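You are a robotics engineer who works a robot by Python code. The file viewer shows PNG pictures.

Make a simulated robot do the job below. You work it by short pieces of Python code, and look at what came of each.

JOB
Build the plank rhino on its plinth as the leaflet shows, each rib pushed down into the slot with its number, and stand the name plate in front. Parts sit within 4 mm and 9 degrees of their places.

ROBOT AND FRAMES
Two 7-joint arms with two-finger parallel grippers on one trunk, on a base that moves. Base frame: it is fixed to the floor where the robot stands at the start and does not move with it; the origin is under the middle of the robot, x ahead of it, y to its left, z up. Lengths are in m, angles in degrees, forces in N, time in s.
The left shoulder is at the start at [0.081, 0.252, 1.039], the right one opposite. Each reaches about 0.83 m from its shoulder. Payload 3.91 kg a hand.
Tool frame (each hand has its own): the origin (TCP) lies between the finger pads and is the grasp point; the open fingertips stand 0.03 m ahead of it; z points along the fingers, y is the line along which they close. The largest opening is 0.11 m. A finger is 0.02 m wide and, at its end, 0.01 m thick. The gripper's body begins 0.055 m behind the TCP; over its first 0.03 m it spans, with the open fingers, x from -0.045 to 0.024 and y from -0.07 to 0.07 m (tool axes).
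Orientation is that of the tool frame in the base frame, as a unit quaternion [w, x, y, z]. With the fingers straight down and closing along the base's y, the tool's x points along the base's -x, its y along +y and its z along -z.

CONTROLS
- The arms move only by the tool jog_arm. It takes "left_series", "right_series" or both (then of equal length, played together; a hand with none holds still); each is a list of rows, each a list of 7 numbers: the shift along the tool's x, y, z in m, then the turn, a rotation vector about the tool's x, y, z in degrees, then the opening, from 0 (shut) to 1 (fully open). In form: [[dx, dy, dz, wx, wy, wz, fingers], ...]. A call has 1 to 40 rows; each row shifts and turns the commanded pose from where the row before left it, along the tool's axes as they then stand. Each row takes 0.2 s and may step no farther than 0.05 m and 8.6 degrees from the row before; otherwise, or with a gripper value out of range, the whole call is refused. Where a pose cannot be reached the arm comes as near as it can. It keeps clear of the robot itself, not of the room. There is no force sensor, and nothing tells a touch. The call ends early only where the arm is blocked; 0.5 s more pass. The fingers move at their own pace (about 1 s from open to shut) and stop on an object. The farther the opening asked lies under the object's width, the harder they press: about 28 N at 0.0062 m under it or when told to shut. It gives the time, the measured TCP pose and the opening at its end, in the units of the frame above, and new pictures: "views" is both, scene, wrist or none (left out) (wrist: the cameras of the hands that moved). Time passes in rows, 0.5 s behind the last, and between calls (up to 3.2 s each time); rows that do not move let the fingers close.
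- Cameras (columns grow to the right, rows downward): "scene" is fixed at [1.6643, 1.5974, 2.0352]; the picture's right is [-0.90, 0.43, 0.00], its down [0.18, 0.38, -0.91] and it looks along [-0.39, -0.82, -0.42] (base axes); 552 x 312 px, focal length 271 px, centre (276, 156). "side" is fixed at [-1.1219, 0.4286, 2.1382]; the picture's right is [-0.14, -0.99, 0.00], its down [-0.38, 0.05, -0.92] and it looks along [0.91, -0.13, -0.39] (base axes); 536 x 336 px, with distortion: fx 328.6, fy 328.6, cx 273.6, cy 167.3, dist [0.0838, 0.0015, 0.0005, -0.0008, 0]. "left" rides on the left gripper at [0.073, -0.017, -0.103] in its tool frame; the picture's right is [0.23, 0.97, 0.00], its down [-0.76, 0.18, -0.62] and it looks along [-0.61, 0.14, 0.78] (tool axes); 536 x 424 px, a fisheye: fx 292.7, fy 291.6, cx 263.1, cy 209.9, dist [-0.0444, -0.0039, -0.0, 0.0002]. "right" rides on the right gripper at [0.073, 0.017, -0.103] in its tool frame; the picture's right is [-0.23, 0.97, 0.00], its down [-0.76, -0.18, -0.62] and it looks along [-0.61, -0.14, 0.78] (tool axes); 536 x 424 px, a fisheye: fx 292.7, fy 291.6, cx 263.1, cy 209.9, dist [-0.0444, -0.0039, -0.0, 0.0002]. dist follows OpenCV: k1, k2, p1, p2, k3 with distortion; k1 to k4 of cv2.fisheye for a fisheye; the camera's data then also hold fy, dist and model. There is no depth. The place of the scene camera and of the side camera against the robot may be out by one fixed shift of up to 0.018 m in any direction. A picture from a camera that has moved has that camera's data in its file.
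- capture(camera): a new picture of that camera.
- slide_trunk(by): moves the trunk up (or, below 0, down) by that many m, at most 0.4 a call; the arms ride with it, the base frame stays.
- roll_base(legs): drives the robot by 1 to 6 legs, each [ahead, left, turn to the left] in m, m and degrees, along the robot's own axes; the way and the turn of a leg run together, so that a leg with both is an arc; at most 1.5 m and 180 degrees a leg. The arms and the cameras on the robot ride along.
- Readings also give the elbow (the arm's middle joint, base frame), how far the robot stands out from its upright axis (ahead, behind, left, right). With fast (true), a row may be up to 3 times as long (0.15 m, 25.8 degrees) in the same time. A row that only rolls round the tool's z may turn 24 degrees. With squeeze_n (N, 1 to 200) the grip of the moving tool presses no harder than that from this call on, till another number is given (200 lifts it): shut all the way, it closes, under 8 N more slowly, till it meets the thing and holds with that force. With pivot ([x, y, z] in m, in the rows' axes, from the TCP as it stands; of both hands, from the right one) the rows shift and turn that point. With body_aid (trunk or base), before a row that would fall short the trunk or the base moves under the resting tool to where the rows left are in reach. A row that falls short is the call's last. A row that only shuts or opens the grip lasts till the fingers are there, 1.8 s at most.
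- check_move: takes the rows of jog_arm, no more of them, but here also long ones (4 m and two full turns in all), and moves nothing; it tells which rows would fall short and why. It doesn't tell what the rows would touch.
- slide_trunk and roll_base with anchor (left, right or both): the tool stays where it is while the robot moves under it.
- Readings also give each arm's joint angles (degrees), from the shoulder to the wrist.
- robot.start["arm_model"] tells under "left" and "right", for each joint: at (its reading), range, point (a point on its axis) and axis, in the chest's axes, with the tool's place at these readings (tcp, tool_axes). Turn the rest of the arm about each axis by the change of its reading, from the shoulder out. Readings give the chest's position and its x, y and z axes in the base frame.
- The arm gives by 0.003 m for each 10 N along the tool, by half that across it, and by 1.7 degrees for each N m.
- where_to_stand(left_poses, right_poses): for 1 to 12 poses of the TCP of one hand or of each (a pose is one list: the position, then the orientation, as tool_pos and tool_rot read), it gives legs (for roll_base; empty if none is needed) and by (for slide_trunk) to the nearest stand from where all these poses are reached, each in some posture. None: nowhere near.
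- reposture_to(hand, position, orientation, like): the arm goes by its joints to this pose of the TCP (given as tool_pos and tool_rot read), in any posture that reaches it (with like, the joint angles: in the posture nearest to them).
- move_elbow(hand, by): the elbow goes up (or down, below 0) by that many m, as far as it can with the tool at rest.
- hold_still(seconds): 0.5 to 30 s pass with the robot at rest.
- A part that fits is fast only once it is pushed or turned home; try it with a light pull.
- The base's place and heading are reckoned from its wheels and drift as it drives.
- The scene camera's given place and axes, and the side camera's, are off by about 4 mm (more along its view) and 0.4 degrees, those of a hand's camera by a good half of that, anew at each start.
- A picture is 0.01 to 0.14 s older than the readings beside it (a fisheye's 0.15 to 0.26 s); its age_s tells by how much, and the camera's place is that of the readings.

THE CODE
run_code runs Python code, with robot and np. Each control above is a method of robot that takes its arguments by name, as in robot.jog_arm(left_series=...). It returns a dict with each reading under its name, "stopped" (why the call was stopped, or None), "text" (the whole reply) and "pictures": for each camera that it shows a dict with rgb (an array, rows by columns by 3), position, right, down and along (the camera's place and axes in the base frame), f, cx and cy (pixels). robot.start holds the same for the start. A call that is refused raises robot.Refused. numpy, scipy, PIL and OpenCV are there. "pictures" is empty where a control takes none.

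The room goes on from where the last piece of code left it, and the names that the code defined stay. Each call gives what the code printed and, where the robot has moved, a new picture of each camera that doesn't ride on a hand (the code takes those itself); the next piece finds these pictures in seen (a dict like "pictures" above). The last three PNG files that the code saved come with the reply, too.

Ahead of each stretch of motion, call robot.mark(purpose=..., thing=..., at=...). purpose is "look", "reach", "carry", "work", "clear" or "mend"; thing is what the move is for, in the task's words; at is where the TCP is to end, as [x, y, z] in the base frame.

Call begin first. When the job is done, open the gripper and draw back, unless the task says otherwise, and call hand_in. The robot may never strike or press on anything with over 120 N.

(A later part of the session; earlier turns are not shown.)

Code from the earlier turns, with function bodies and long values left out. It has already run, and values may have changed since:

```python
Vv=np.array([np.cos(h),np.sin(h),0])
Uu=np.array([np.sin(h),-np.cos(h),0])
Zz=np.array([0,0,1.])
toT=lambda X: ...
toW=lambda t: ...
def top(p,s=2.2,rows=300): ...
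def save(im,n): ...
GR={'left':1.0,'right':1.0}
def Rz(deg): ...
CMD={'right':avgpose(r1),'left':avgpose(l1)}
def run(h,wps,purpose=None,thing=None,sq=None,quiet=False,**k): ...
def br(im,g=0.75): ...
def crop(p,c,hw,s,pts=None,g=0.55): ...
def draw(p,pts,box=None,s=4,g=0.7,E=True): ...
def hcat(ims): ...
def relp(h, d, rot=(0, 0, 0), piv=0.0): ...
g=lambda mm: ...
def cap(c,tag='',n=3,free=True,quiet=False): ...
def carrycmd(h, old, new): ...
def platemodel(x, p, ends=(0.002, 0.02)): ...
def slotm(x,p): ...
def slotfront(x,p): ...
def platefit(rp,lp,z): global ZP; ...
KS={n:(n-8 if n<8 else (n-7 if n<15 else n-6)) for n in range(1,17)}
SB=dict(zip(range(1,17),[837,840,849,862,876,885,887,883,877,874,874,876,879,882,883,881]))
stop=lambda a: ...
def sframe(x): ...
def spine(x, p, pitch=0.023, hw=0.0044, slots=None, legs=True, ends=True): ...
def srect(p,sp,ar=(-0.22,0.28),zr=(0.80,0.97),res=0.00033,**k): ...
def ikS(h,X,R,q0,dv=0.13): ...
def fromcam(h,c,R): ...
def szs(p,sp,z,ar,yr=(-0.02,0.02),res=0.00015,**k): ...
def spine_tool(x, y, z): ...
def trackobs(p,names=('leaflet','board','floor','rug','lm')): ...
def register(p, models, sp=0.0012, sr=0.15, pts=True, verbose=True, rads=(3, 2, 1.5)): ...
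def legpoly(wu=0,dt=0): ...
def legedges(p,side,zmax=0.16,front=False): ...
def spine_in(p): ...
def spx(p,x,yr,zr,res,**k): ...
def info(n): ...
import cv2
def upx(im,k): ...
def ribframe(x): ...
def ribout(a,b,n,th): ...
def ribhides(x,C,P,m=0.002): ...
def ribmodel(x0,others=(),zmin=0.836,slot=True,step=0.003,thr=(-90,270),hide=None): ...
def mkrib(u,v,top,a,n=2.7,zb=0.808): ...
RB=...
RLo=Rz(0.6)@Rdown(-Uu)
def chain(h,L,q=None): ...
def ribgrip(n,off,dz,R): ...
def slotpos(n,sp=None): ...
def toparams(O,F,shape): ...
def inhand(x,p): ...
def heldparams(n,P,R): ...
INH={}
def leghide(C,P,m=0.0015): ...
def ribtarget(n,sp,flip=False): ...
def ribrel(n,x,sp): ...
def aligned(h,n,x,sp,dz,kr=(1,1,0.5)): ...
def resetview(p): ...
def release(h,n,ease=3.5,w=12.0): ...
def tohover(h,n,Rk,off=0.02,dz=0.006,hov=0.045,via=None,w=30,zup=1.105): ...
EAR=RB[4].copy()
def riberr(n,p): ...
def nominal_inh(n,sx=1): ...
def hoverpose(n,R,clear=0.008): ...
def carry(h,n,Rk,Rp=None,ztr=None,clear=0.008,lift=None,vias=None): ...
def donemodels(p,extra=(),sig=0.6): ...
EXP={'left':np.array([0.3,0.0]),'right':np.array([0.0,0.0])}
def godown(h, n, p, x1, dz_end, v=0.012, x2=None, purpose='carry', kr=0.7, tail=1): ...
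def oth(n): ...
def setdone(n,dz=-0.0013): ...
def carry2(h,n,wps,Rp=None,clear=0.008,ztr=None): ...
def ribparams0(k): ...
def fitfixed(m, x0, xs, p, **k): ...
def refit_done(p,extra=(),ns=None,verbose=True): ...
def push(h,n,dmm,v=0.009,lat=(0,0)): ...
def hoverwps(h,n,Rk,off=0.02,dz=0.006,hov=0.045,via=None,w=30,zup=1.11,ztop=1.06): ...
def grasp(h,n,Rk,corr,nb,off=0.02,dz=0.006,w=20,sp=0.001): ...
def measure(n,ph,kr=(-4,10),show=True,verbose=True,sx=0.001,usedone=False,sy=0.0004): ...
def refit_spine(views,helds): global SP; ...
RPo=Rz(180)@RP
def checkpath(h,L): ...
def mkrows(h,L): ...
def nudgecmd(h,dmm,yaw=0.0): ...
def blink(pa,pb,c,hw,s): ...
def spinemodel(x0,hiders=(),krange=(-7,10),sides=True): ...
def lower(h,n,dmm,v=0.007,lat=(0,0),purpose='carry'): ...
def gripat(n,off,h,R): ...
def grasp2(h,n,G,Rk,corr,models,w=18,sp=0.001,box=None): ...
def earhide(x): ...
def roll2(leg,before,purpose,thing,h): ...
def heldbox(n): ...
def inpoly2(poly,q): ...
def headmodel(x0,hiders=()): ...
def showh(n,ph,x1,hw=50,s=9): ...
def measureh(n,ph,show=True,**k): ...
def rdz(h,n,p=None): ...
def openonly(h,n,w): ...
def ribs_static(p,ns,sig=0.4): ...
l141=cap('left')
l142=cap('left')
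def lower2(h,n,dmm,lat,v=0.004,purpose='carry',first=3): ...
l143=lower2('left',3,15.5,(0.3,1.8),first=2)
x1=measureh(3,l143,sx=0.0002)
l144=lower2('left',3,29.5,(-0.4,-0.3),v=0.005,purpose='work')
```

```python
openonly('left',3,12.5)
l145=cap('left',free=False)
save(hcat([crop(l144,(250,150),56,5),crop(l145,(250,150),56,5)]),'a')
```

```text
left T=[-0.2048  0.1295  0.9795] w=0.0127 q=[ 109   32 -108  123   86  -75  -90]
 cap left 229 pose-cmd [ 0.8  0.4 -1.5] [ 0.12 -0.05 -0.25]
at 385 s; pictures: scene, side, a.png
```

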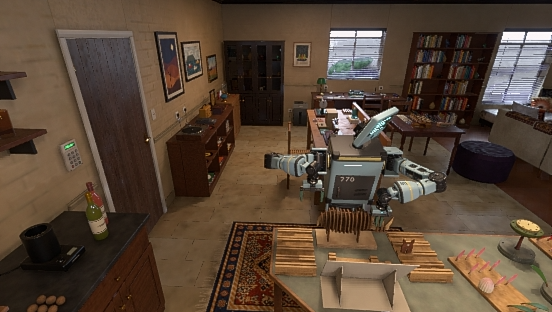

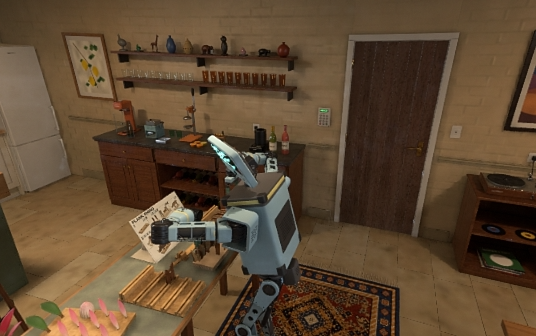

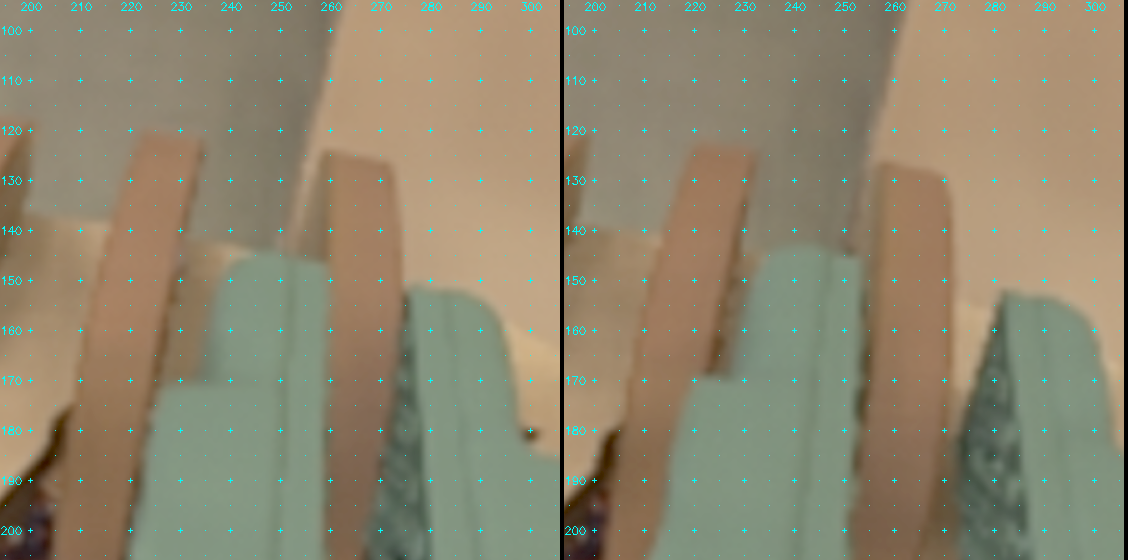

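```python
setdone(3,-0.001)
G4=gripat(4,0.022,0.068,RLo)
print('G4',toT(G4),'cur',toT(CMD['left'][0]))
print('RLo in T',np.array([Uu,Vv,Zz])@RLo,'\nRPo',np.array([Uu,Vv,Zz])@RPo)
p=cap('left',free=False)
save(np.array(p['rgb']),'a')
```

```text
G4 [-0.3872  0.215   0.9208] cur [-0.2057  0.1291  0.9818]
RLo in T [[-0.9999 -0.0105  0.    ]
 [-0.0105  0.9999  0.    ]
 [ 0.      0.     -1.    ]] 
RPo [[ 0.0107  0.9999  0.    ]
 [ 0.9999 -0.0107  0.    ]
 [ 0.      0.     -1.    ]]
 cap left 230 pose-cmd [ 0.8  0.4 -1.5] [ 0.12 -0.05 -0.25]
at 385 s; pictures: a.png
```

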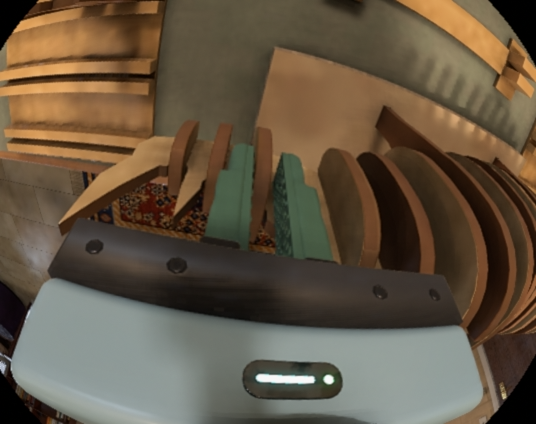

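```python
P,R=CMD['left']
wps=[(np.r_[P[:2],1.085],R,GR['left'],0.015),(toW([-0.30,0.17,1.095]),Rz(50)@RPo,g(22),0.10),(G4+Zz*0.11,RLo,g(30),0.05),(G4+Zz*0.055,RLo,g(30))]
run('left',wps,'reach','rib 4',tail=2)
p=cap('left')
L=ribs_static(p,(4,))
print([len(l[0]) for l in L])
m=ribmodel(RB[4],[],slot=False,step=0.0015,zmin=0.832,hide=earhide(RB[4]))
save(hcat([np.array(p['rgb']),]),'a')
save(draw(p,m(RB[4],p)[0],s=4),'b')
```

```text
left T=[-0.3856  0.215   0.9764] w=0.0301 q=[ 114   55 -114  111   89  -73  -34] err(mm)=[1.6 0.  0.6] rot=[ 0.    0.   -0.16]
 cap left 231 pose-cmd [1.  0.6 0. ] [ 0.03  0.01 -0.11]
[88]
at 389 s; pictures: scene, side, a.png, b.png
```

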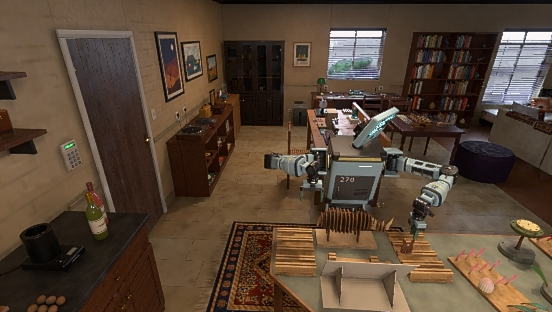

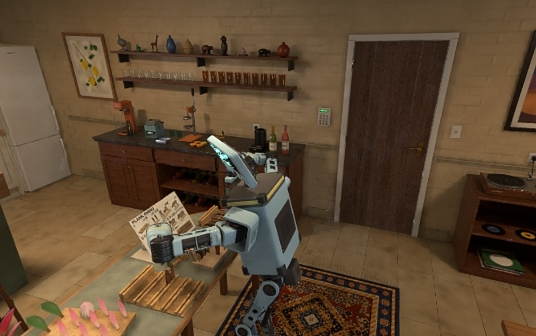

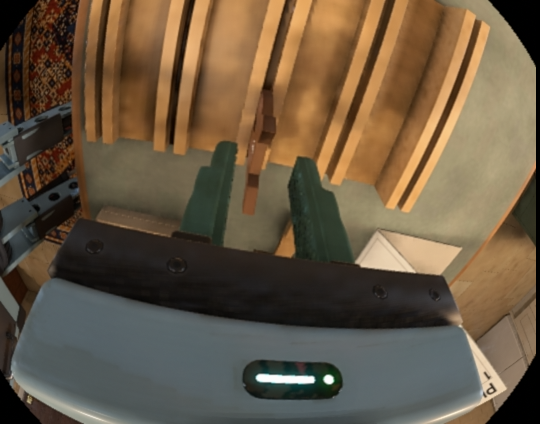

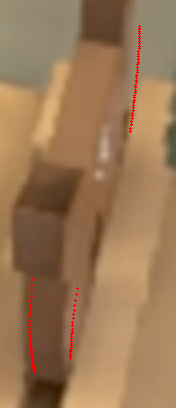

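```python
print(EAR)
O,F=ribframe(RB[4])
print(np.array([Uu,Vv,Zz])@F)
register(p,L,pts=False,sp=0.001,sr=0.1)
print('P',toT(p['P']),'cmd',toT(CMD['left'][0]))
pts=np.array([O+F@np.array([x,y,z]) for x in (-0.033,-0.03,-0.024,0.024,0.03,0.033) for y in(-0.0035,0.0035) for z in (0.073,)]+[O+F@np.array([x,y,z]) for x in (-0.012,0,0.012) for y in(-0.0035,0.0035) for z in (0.0476,)])
save(draw(p,np.r_[pts,m(RB[4],p)[0]],s=5),'b')
```

```text
[-0.3652  0.2152  0.6     0.      0.8528  0.034   0.074   6.      0.    ]
[[ 0.9999 -0.0122 -0.    ]
 [ 0.0122  0.9999  0.0019]
 [ 0.     -0.0019  1.    ]]
  reg 231 left [76] med 0.53 pts 0  [ 2.54 -2.14  0.16  0.03 -0.1   0.17] sd [0.51 0.23 0.95]
P [-0.3829  0.2149  0.976 ] cmd [-0.3872  0.215   0.9758]
at 389 s; pictures: b.png
```

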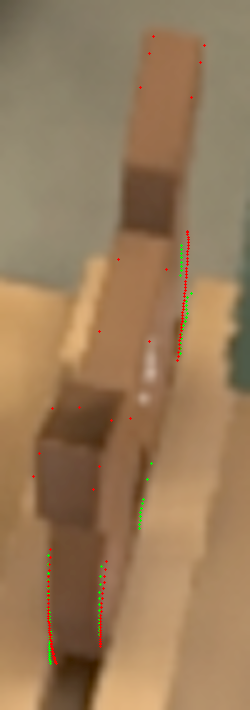

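```python
p=grasp2('left',4,G4,RLo,(1.2,0.2,-1.0),lambda p:[])
save(np.array(p['rgb']),'a')
```

```text
left T=[-0.3871  0.216   0.9211] w=0.0076 q=[ 107   54 -115  108   84  -68  -34] err(mm)=[ 1.3  1.3 -0.7] rot=[ 0.58  0.03 -0.04]
 cap left 232 pose-cmd [ 0.3  1.6 -0.2] [ 0.5   0.04 -0.04]
P [-0.3881  0.2164  0.9216] plan [-0.3872  0.215   0.9208]
  view 232 left 36 / 123 med 0.19 [ 0.  0.  0. -0.  0.  0.]
shift [-0.0003 -0.0011 -0.0262  3.5302 -0.0001] INH [-22.6  -3.1  68.8] [[-1.     0.002  0.001]
 [ 0.002  0.999 -0.051]
 [-0.001 -0.051 -0.999]]
at 391 s; pictures: scene, side, b.png, a.png
```

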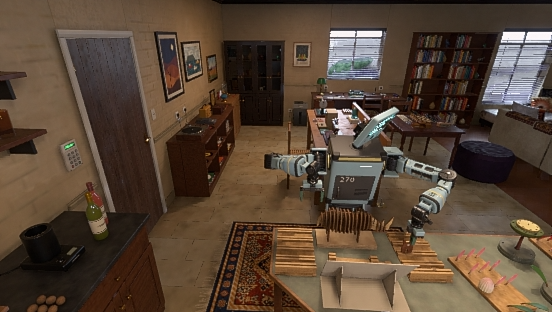

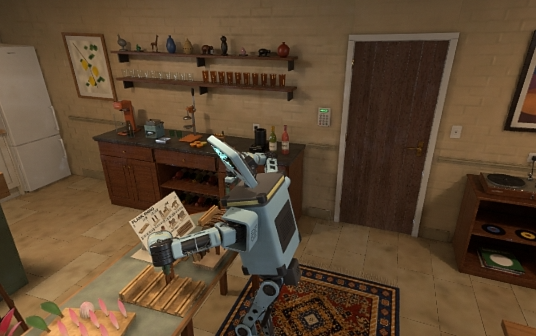

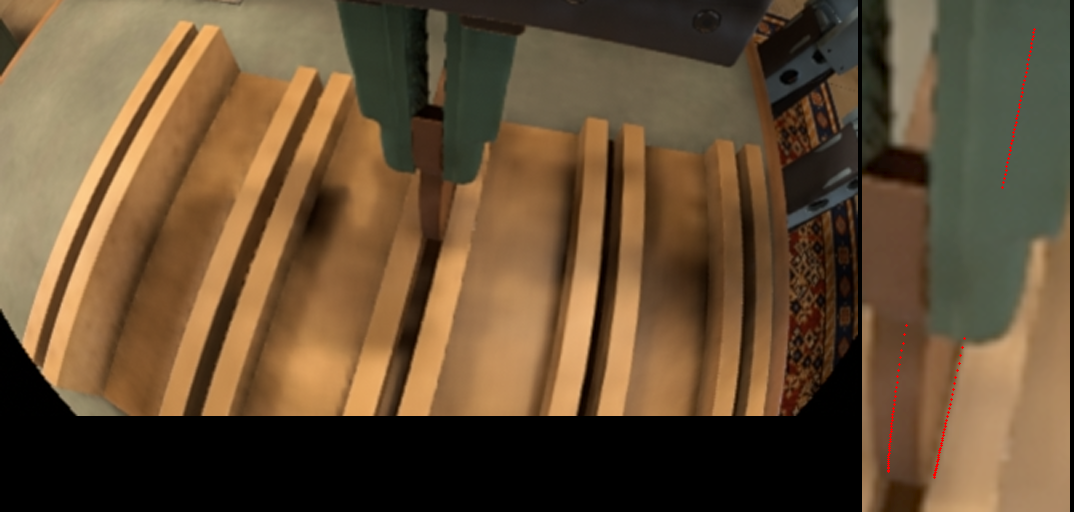

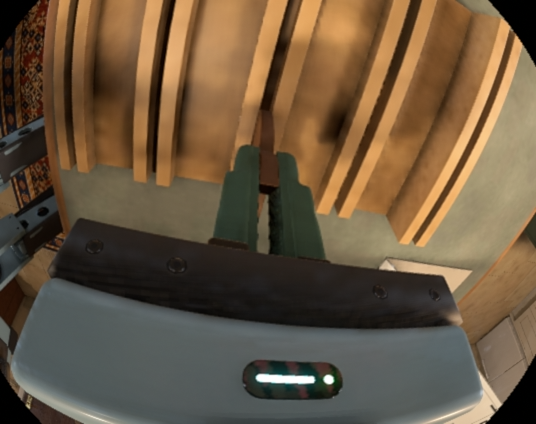

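```python
nominal_inh(4); INH[4][0][1]=-0.0003; INH[4][0][0]=-0.0227; INH[4][0][2]=0.0686
print(INH[4])
H,dz=hoverpose(4,RPo,0.010); print('H',toT(H),dz,'slot',toT(slotpos(4)))
P,R=CMD['left']
P1=P+Vv*0.0008
wps=[(P1+Zz*0.035,R,0.0,0.004),(np.r_[P1[:2],1.12],R,0.0,0.03),(toW([-0.30,0.175,1.165]),Rz(48)@RPo,0.0,0.08)]
p=carry2('left',4,wps,Rp=RPo,clear=0.010,ztr=1.16)
save(np.array(p['rgb']),'a')
```

```text
(array([-0.0227, -0.0003,  0.0686]), array([[ 1.,  0.,  0.],
       [ 0., -1.,  0.],
       [ 0.,  0., -1.]]))
H [-0.1818  0.1317  1.1227] 0.10358986874919564 slot [-0.1823  0.109   0.9505]
left T=[-0.1792  0.1293  1.1227] w=0.0076 q=[121  29 -94 120 105 -86 -91] err(mm)=[ 2.5 -2.5 -0. ] rot=[ 0.29 -0.18 -0.19]
 cap left 233 pose-cmd [ 1.9 -1.   0.4] [ 0.29 -0.13 -0.15]
at 396 s; pictures: scene, side, a.png
```

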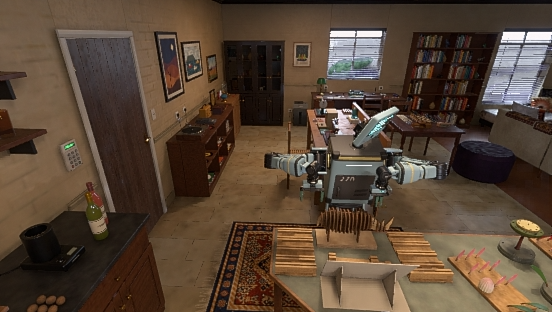

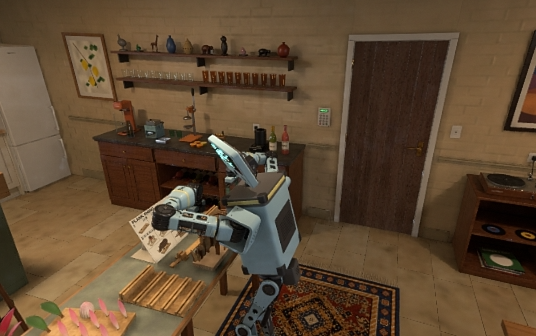

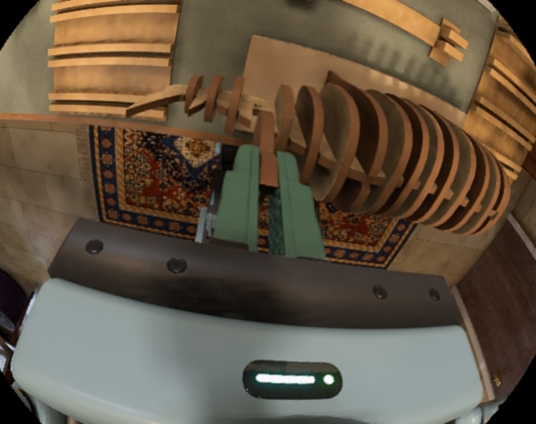

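```python
x1=measureh(4,p)
save(cv2.resize(br(p['rgb'][60:200,170:350],0.7),None,fx=6,fy=6,interpolation=cv2.INTER_CUBIC),'b')
```

```text
reg 233 left [129, 56, 62] med 0.25 pts 0  [ 0.04 -0.85  0.78 -0.11  0.22  0.11] sd [0.26 0.23 0.28]
in hand [-22.5   0.1  68.6] sd x 0.13
hand cam REL [  2.73  -1.31 104.74] [ 0.04  0.13 -0.09] err (array([ 2.3, -1.7,  1.2]), array([ 0.09,  0.01, -0.03]))
at 396 s; pictures: c.png, b.png
```

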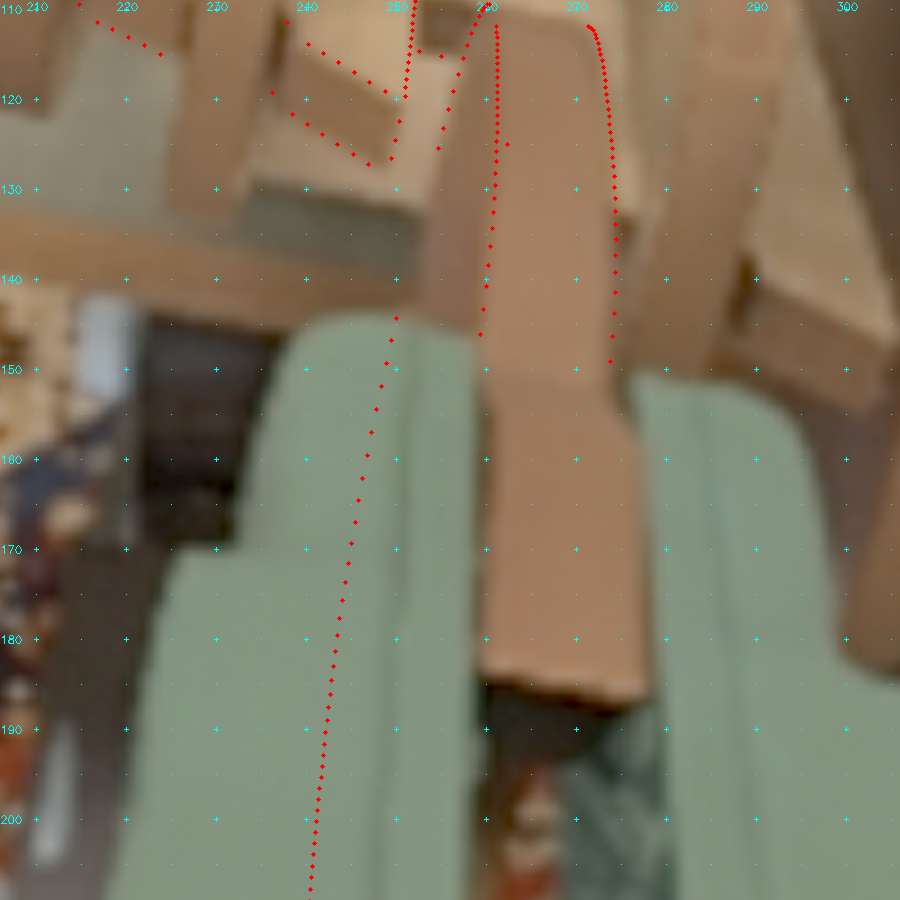

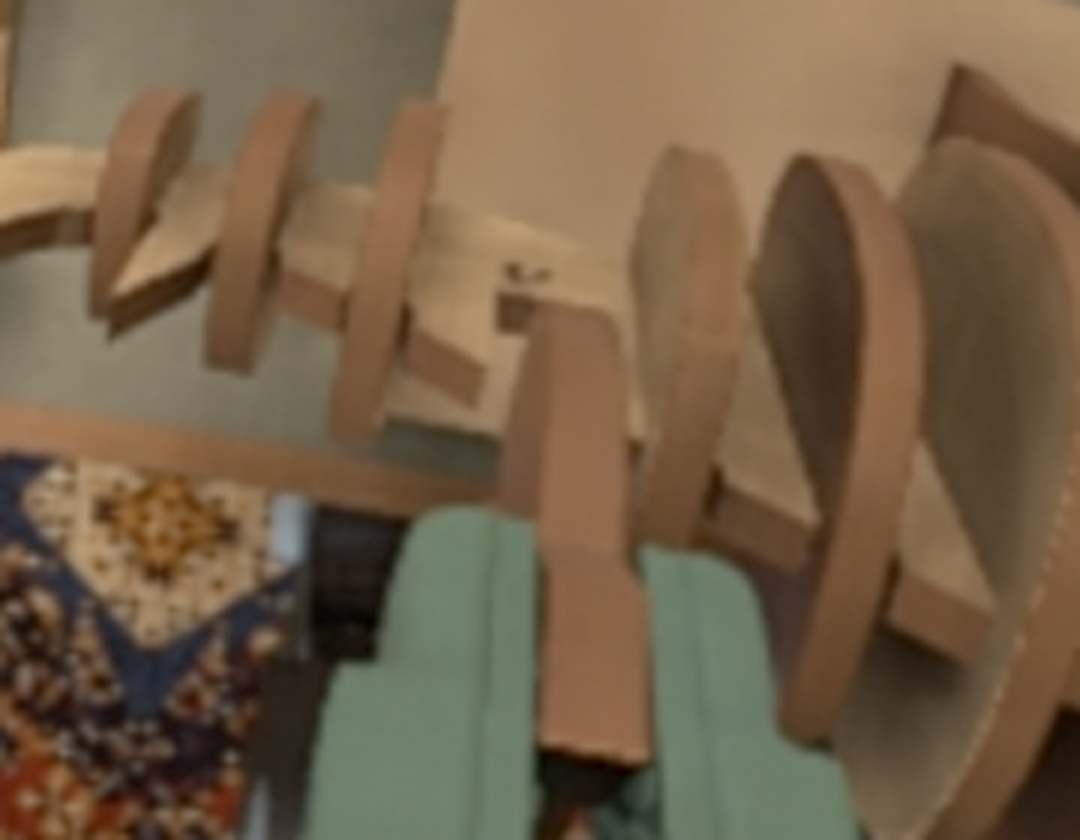

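```python
print(EXP, [ (k,round(stop(23*KS[4]+k)-SB[4],1)) for k in (-6.4,-4,4,6.4)])
EXP['left']=np.array([0.7,-0.8])
godown('left',4,p,x1,0.054,v=0.009,tail=2)
p=cap('left',free=False)
x1=measureh(4,p)
save(cv2.resize(br(p['rgb'][40:200,160:360],0.7),None,fx=5,fy=5,interpolation=cv2.INTER_CUBIC),'b')
```

```text
{'left': array([0.7, 0.3]), 'right': array([0.7, 1. ])} [(-6.4, np.float64(33.7)), (-4, np.float64(36.0)), (4, np.float64(43.7)), (6.4, np.float64(46.0))]
corr [-1.13  0.41] from dz 103.5
left T=[-0.1829  0.1318  1.0729] w=0.0076 q=[118  29 -98 122  99 -82 -90] err(mm)=[ 0.1 -0.4 -0.3] rot=[ 0.32 -0.08 -0.23]
 cap left 234 pose-cmd [-0.5  1.  -1. ] [ 0.3  -0.05 -0.18]
  reg 234 left [107, 29, 60] med 0.33 pts 0  [ 0.24 -1.85  0.12 -0.11  0.27  0.18] sd [0.28 0.25 0.46]
in hand [-22.6   0.2  68.6] sd x 0.12
hand cam REL [-0.22  0.2  53.1 ] [-0.01  0.29  0.06] err (array([ 0.4, -0.4, -0.9]), array([0.07, 0.13, 0.01]))
at 398 s; pictures: scene, side, c.png, b.png
```

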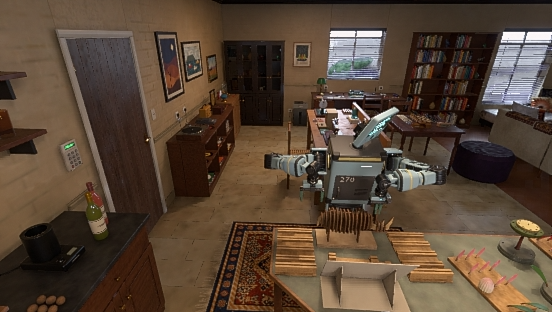

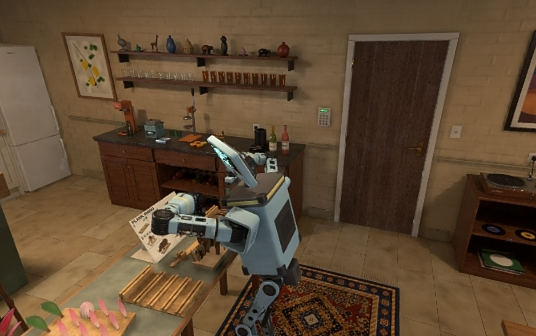

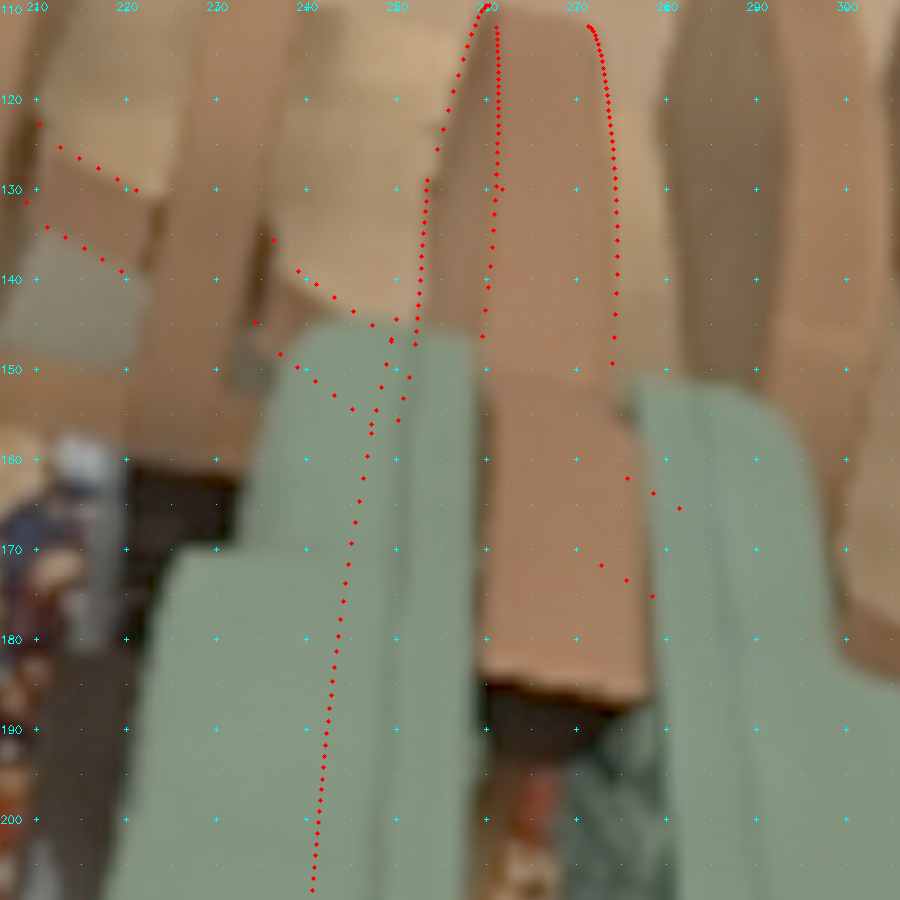

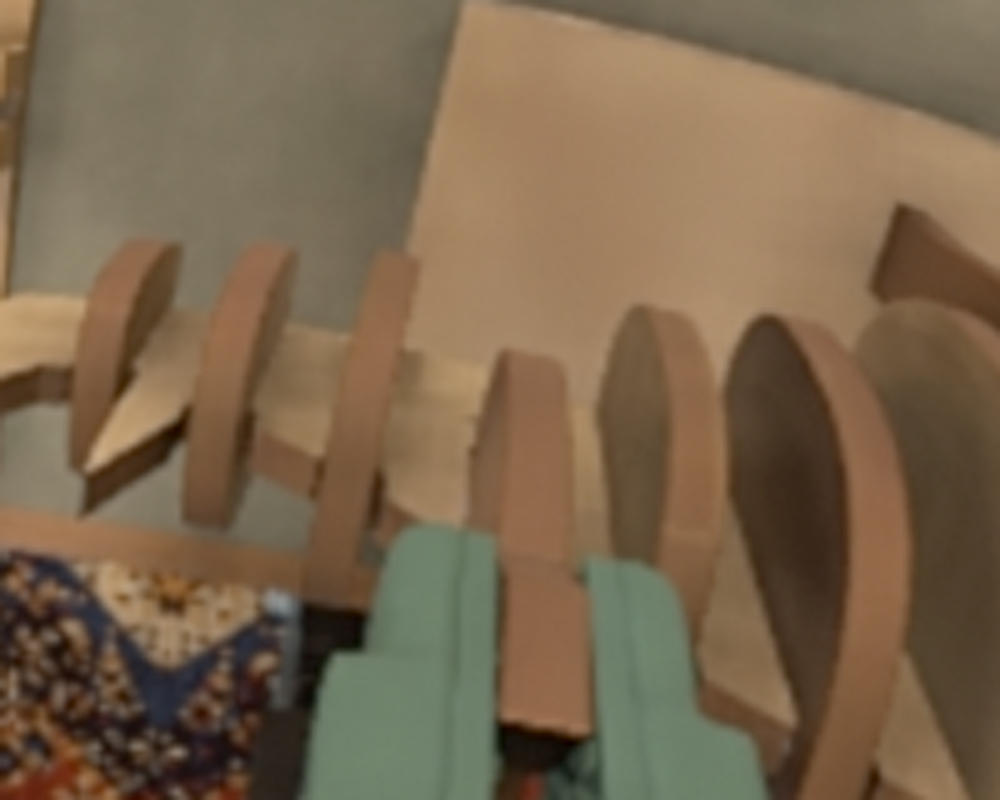

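```python
print('before',rdz('left',4),rdz('left',4,p))
p=lower2('left',4,20,(0.5,-0.1),v=0.005)
x1=measureh(4,p)
save(cv2.resize(br(p['rgb'][40:200,160:360],0.7),None,fx=5,fy=5,interpolation=cv2.INTER_CUBIC),'b')
```

```text
before 53.7 52.9
left T=[-0.182   0.1322  1.0533] w=0.0076 q=[ 116   29 -101  122   97  -80  -90] err(mm)=[0.5 0.  0.1] rot=[-0.13  0.05 -0.07]
 cap left 235 pose-cmd [0.4 0.4 0.4] [-0.1   0.05 -0.1 ]
reading dz 34.2 34.5
  reg 235 left [112, 24, 60] med 0.32 pts 0  [-0.34 -1.44  0.27 -0.1   0.22  0.21] sd [0.19 0.2  0.3 ]
in hand [-22.5   0.2  68.5] sd x 0.12
hand cam REL [ 0.51 -0.76 34.9 ] [-0.37  0.27  0.29] err (array([ 0.6, -1.4,  0.8]), array([-0.29,  0.19,  0.11]))
at 400 s; pictures: scene, side, c.png, b.png
```

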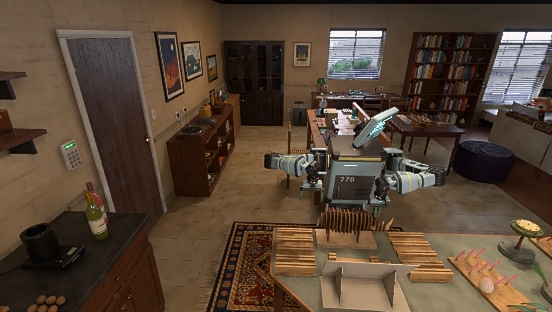

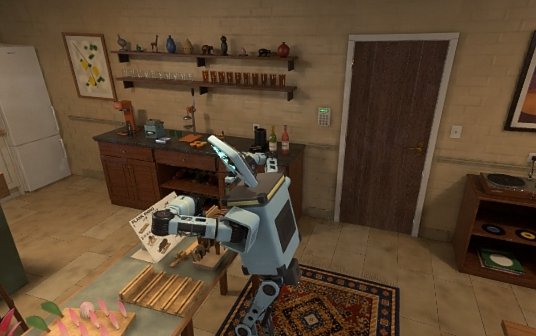

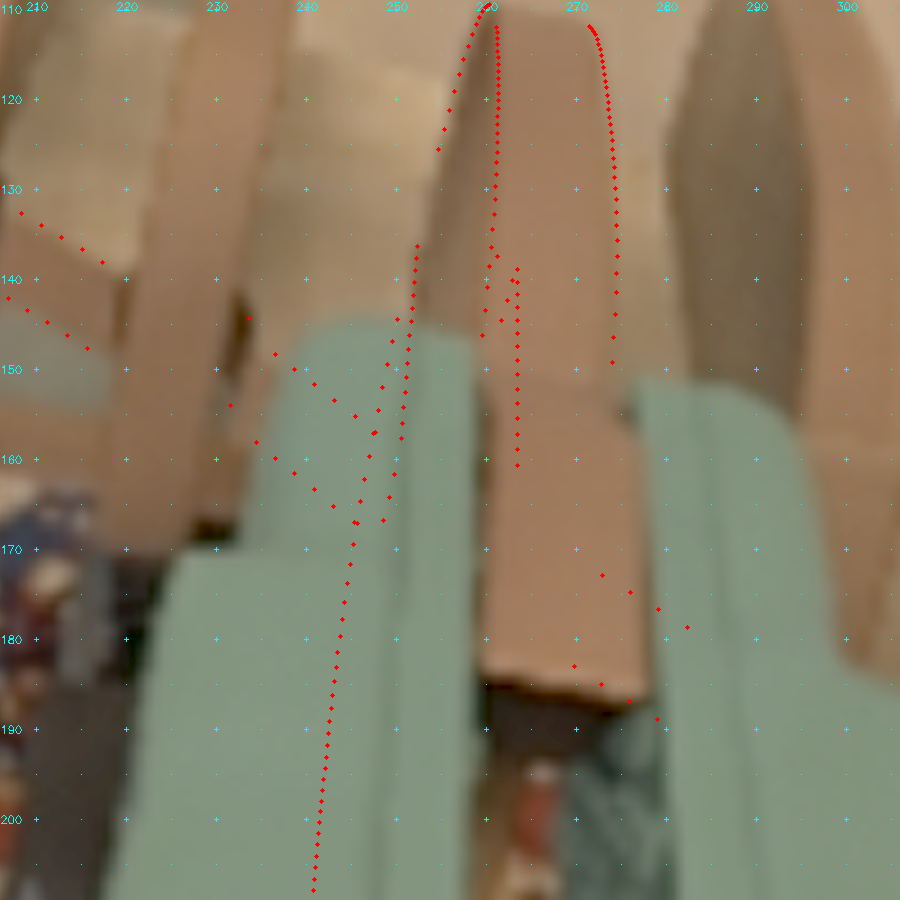

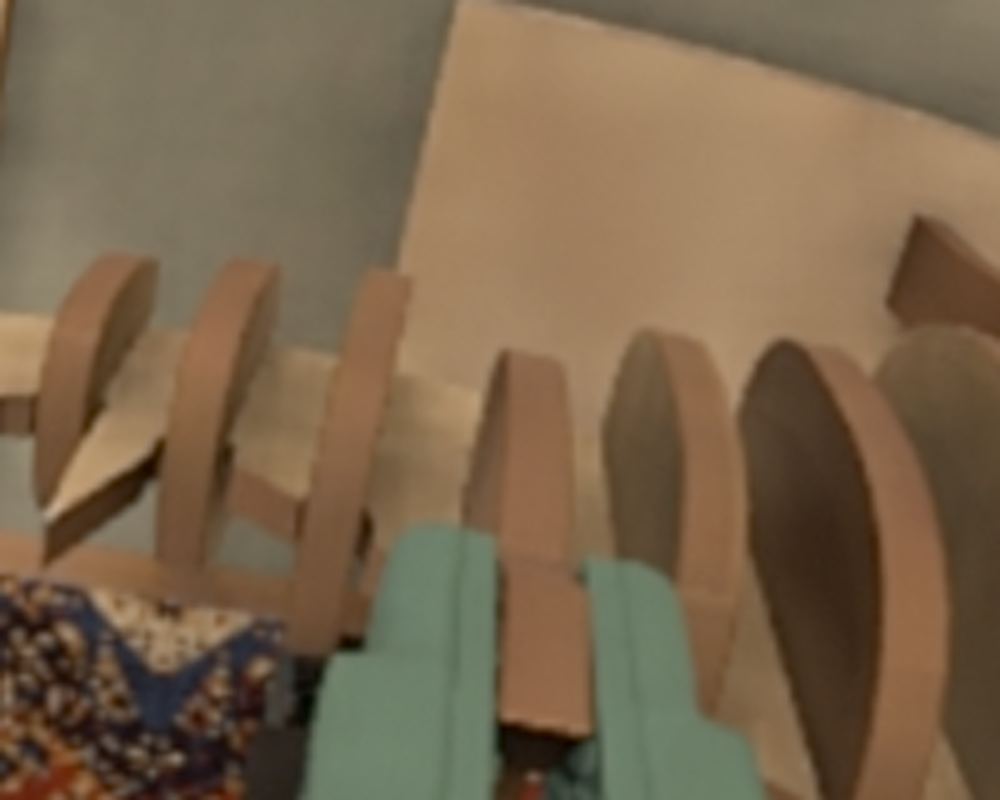

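```python
z0=rdz('left',4,p)
p=lower2('left',4,5,(-0.1,0.5),v=0.005,first=2)
z1=rdz('left',4,p); print('moved',z0-z1)
if z0-z1>4.0:
    p=lower2('left',4,z1-1.0,(0.0,0.0),v=0.009,purpose='work')
x1=measureh(4,p)
save(cv2.resize(br(p['rgb'][40:220,160:360],0.7),None,fx=5,fy=5,interpolation=cv2.INTER_CUBIC),'b')
```

```text
left T=[-0.1823  0.1317  1.0479] w=0.0076 q=[ 116   29 -101  122   96  -80  -89] err(mm)=[ 0.3 -1.  -0.3] rot=[-0.03 -0.01 -0.07]
 cap left 236 pose-cmd [-0.2 -0.1 -0.1] [-0.01  0.02 -0.09]
reading dz 28.8 29.0
moved 5.5
left T=[-0.1813  0.1325  1.0212] w=0.0076 q=[ 113   28 -103  121   92  -78  -89] err(mm)=[ 1.3 -0.2  1. ] rot=[-0.07  0.15 -0.23]
 cap left 237 pose-cmd [ 1.  -0.   0.4] [-0.03  0.12 -0.19]
reading dz 2.1 1.5
  reg 237 left [77, 0, 54] med 0.31 pts 0  [-1.01 -1.73  1.47  0.    0.06  0.08] sd [0.27 0.21 0.47]
in hand [-22.5   0.2  68.5] sd x 0.12
hand cam REL [ 0.44 -0.97  3.06] [-0.13  0.15 -0.  ] err (array([ 0.7, -2.1,  1.9]), array([-0.05,  0.17, -0.12]))
at 402 s; pictures: scene, side, c.png, b.png
```

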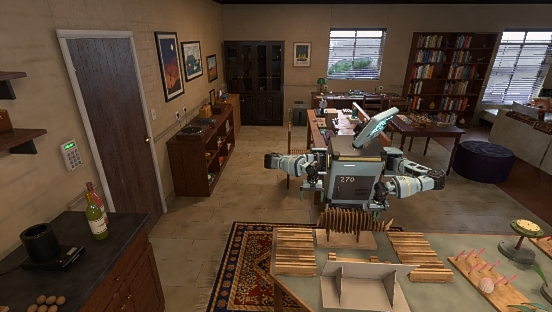

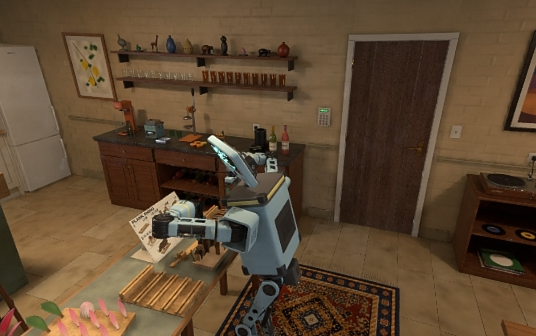

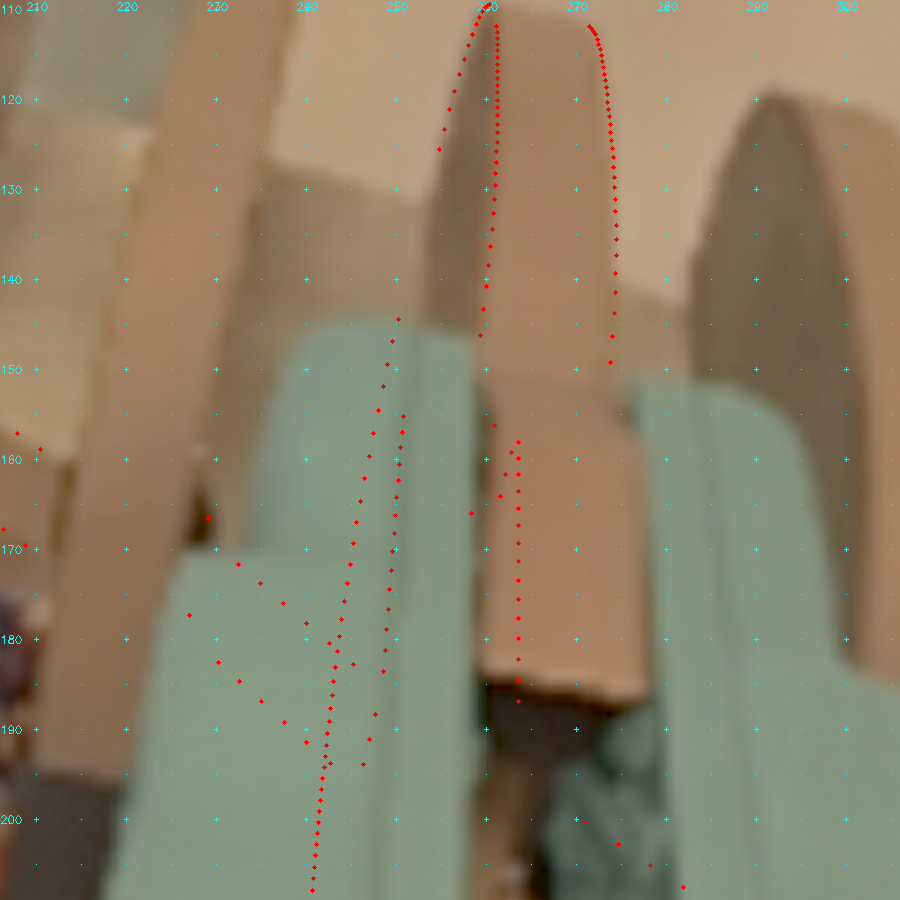

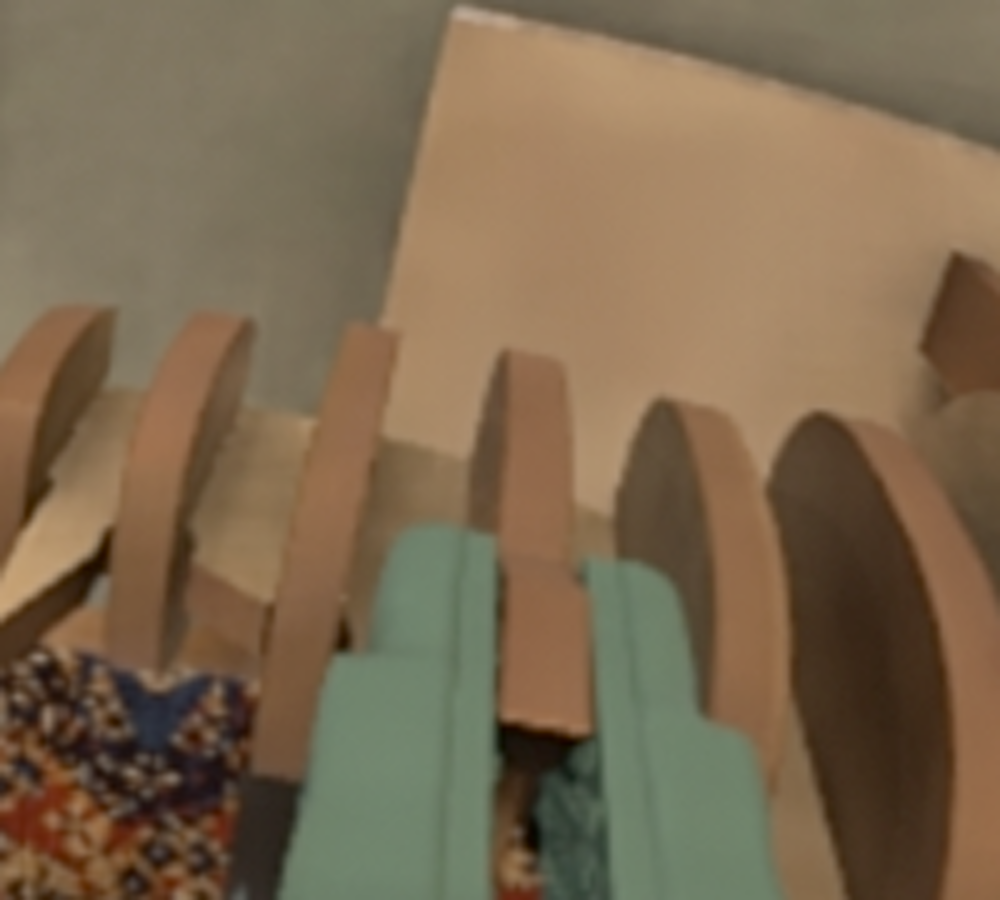

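```python
p0=p
p=lower2('left',4,4.2,(0.0,0.2),v=0.004,purpose='work',first=2)
x1=measureh(4,p)
def dif(a,b,box=(100,0,480,260),s=2.5):
    x0,y0,x1_,y1=box
    return cv2.resize(br(b['rgb'][y0:y1,x0:x1_],0.7),None,fx=s,fy=s,interpolation=cv2.INTER_CUBIC)
save(dif(p0,p),'b')
```

```text
left T=[-0.1815  0.1341  1.0173] w=0.0076 q=[ 112   28 -103  121   92  -78  -89] err(mm)=[1.1 1.2 1.3] rot=[-0.29  0.01 -0.07]
 cap left 238 pose-cmd [0.3 1.6 1.2] [-0.2   0.03 -0.13]
reading dz -1.7 -1.9
  reg 238 left [67, 0, 54] med 0.62 pts 0  [-1.29 -0.17 -5.1  -0.23 -0.05 -0.35] sd [0.3  0.23 0.54]
in hand [-22.5   0.2  68.5] sd x 0.13
hand cam REL [-1.    1.6  -6.83] [-0.45 -0.13 -0.38] err (array([-0.8,  0.3, -3.8]), array([-0.38, -0.12, -0.49]))
at 403 s; pictures: scene, side, c.png, b.png
```

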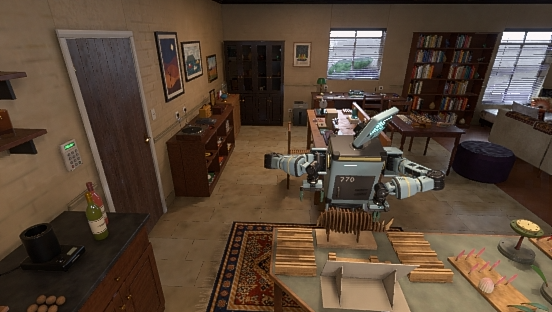

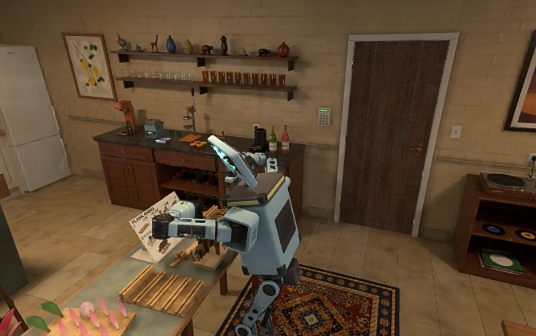

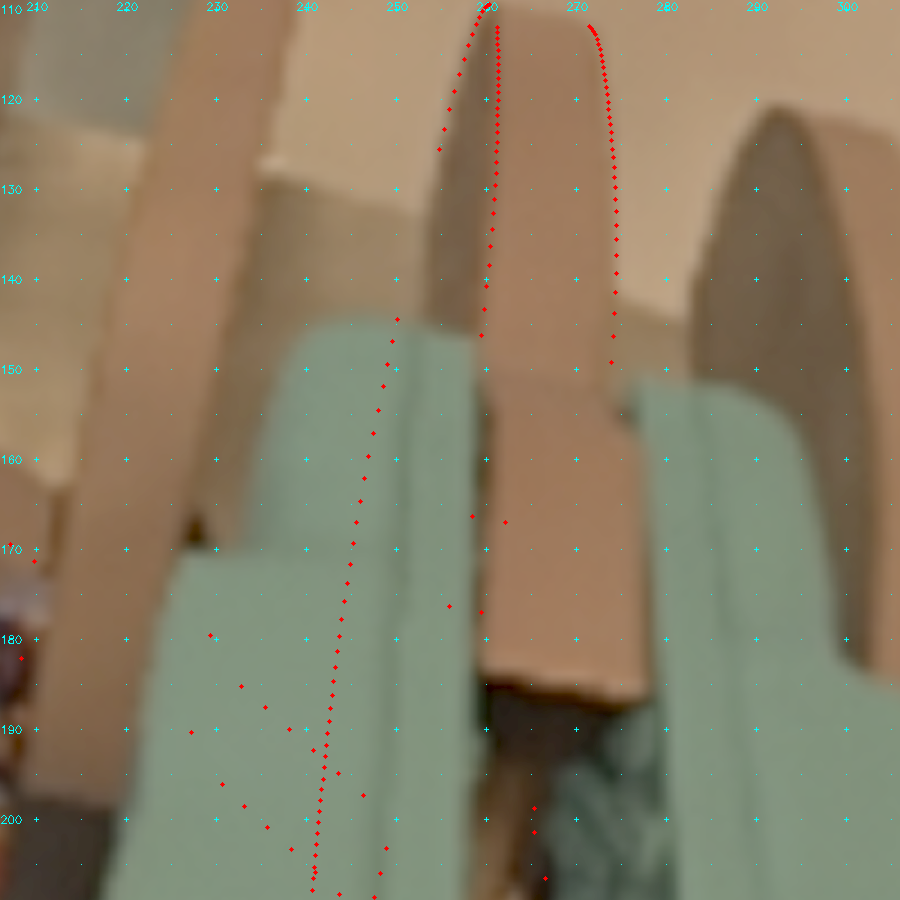

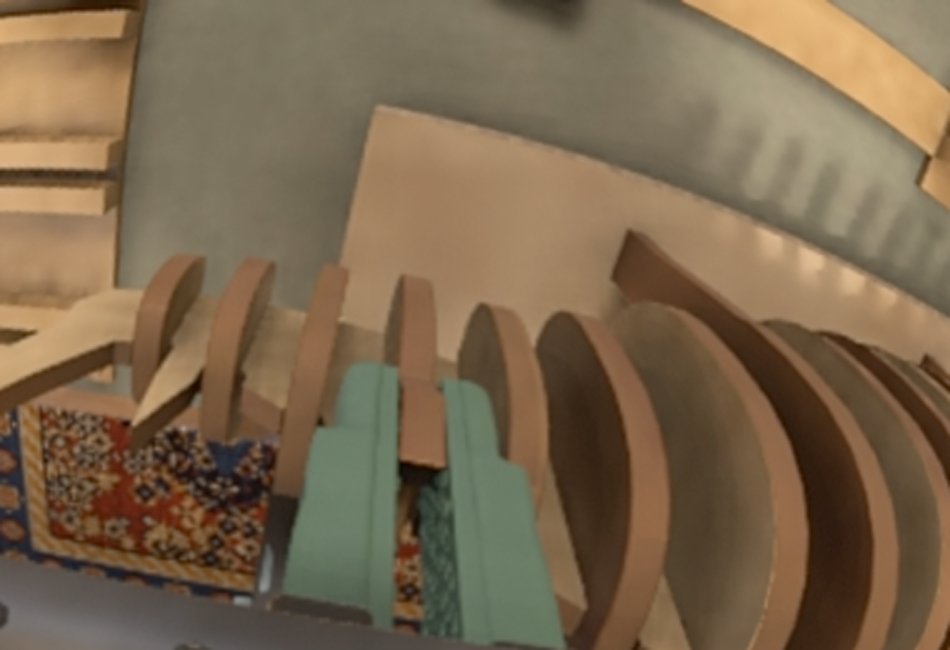

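```python
p0=p
openonly('left',4,11.5)
p=cap('left',free=False)
x0,y0,x1_,y1=190,80,340,220
f=lambda q:cv2.resize(br(q['rgb'][y0:y1,x0:x1_],0.7),None,fx=4,fy=4,interpolation=cv2.INTER_CUBIC)
save(hcat([f(p0),f(p)]),'b')
```

```text
left T=[-0.1811  0.1342  1.0167] w=0.0113 q=[ 112   28 -103  121   91  -78  -89]
 cap left 239 pose-cmd [0.7 1.9 0.1] [ 0.25  0.11 -0.12]
at 404 s; pictures: scene, side, b.png
```

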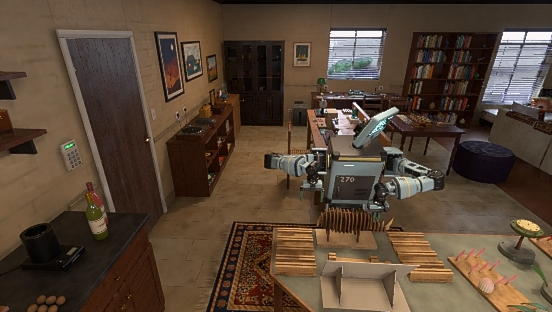

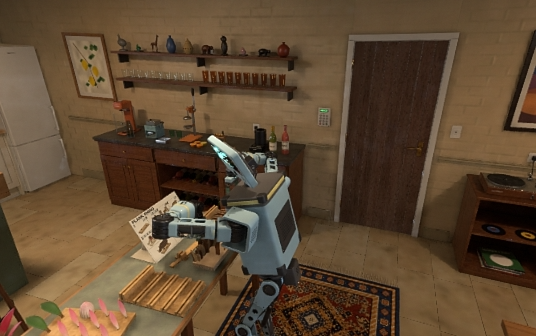

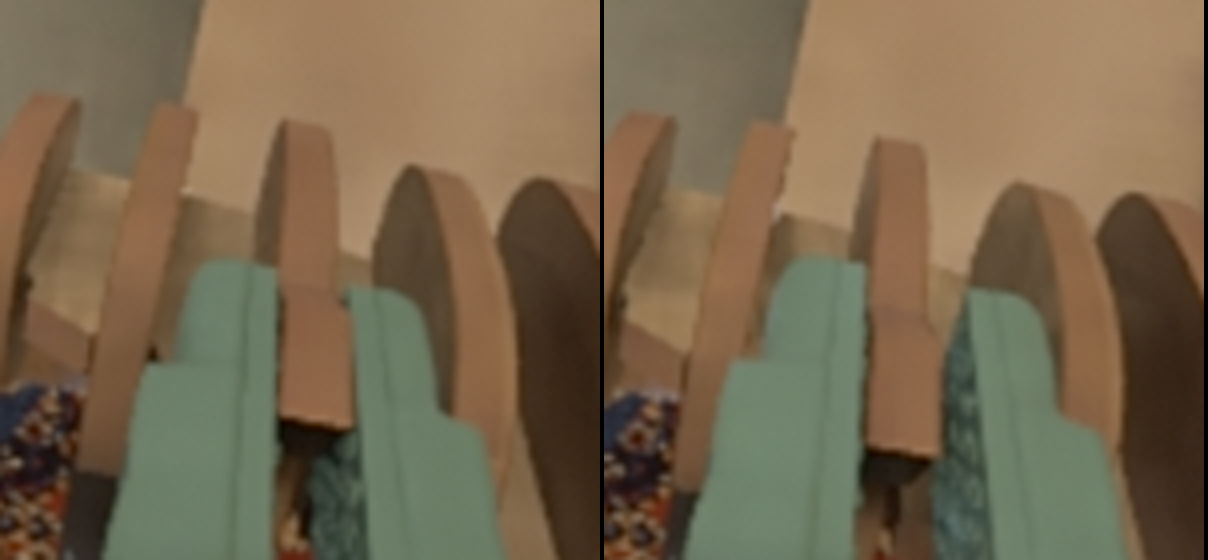

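```python
setdone(4,-0.001)
P,R=CMD['left']
wps=[(np.r_[P[:2],1.085],R,GR['left'],0.015),(toW([-0.18,0.20,1.17]),RPo,1.0)]
run('left',wps,'clear','rib 4',tail=2)
pL=cap('left',n=5); pR=cap('right',n=5,free=False)
save(cv2.resize(br(pL['rgb'][0:300],0.75),None,fx=2.4,fy=2.4,interpolation=cv2.INTER_CUBIC),'a')
save(cv2.resize(br(pR['rgb'][0:300],0.75),None,fx=2.4,fy=2.4,interpolation=cv2.INTER_CUBIC),'b')
```

```text
left T=[-0.1781  0.1983  1.1711] w=0.1095 q=[ 125   26  -93  103  110  -92 -104] err(mm)=[ 1.9 -1.7  1.1] rot=[ 0.18  0.29 -0.14]
 cap left 240 pose-cmd [ 1.7 -1.   1. ] [ 0.19  0.29 -0.12]
 cap right 241 pose-cmd [ 0.8  0.  -3. ] [-0.13  0.47  0.2 ]
at 406 s; pictures: scene, side, a.png, b.png
```

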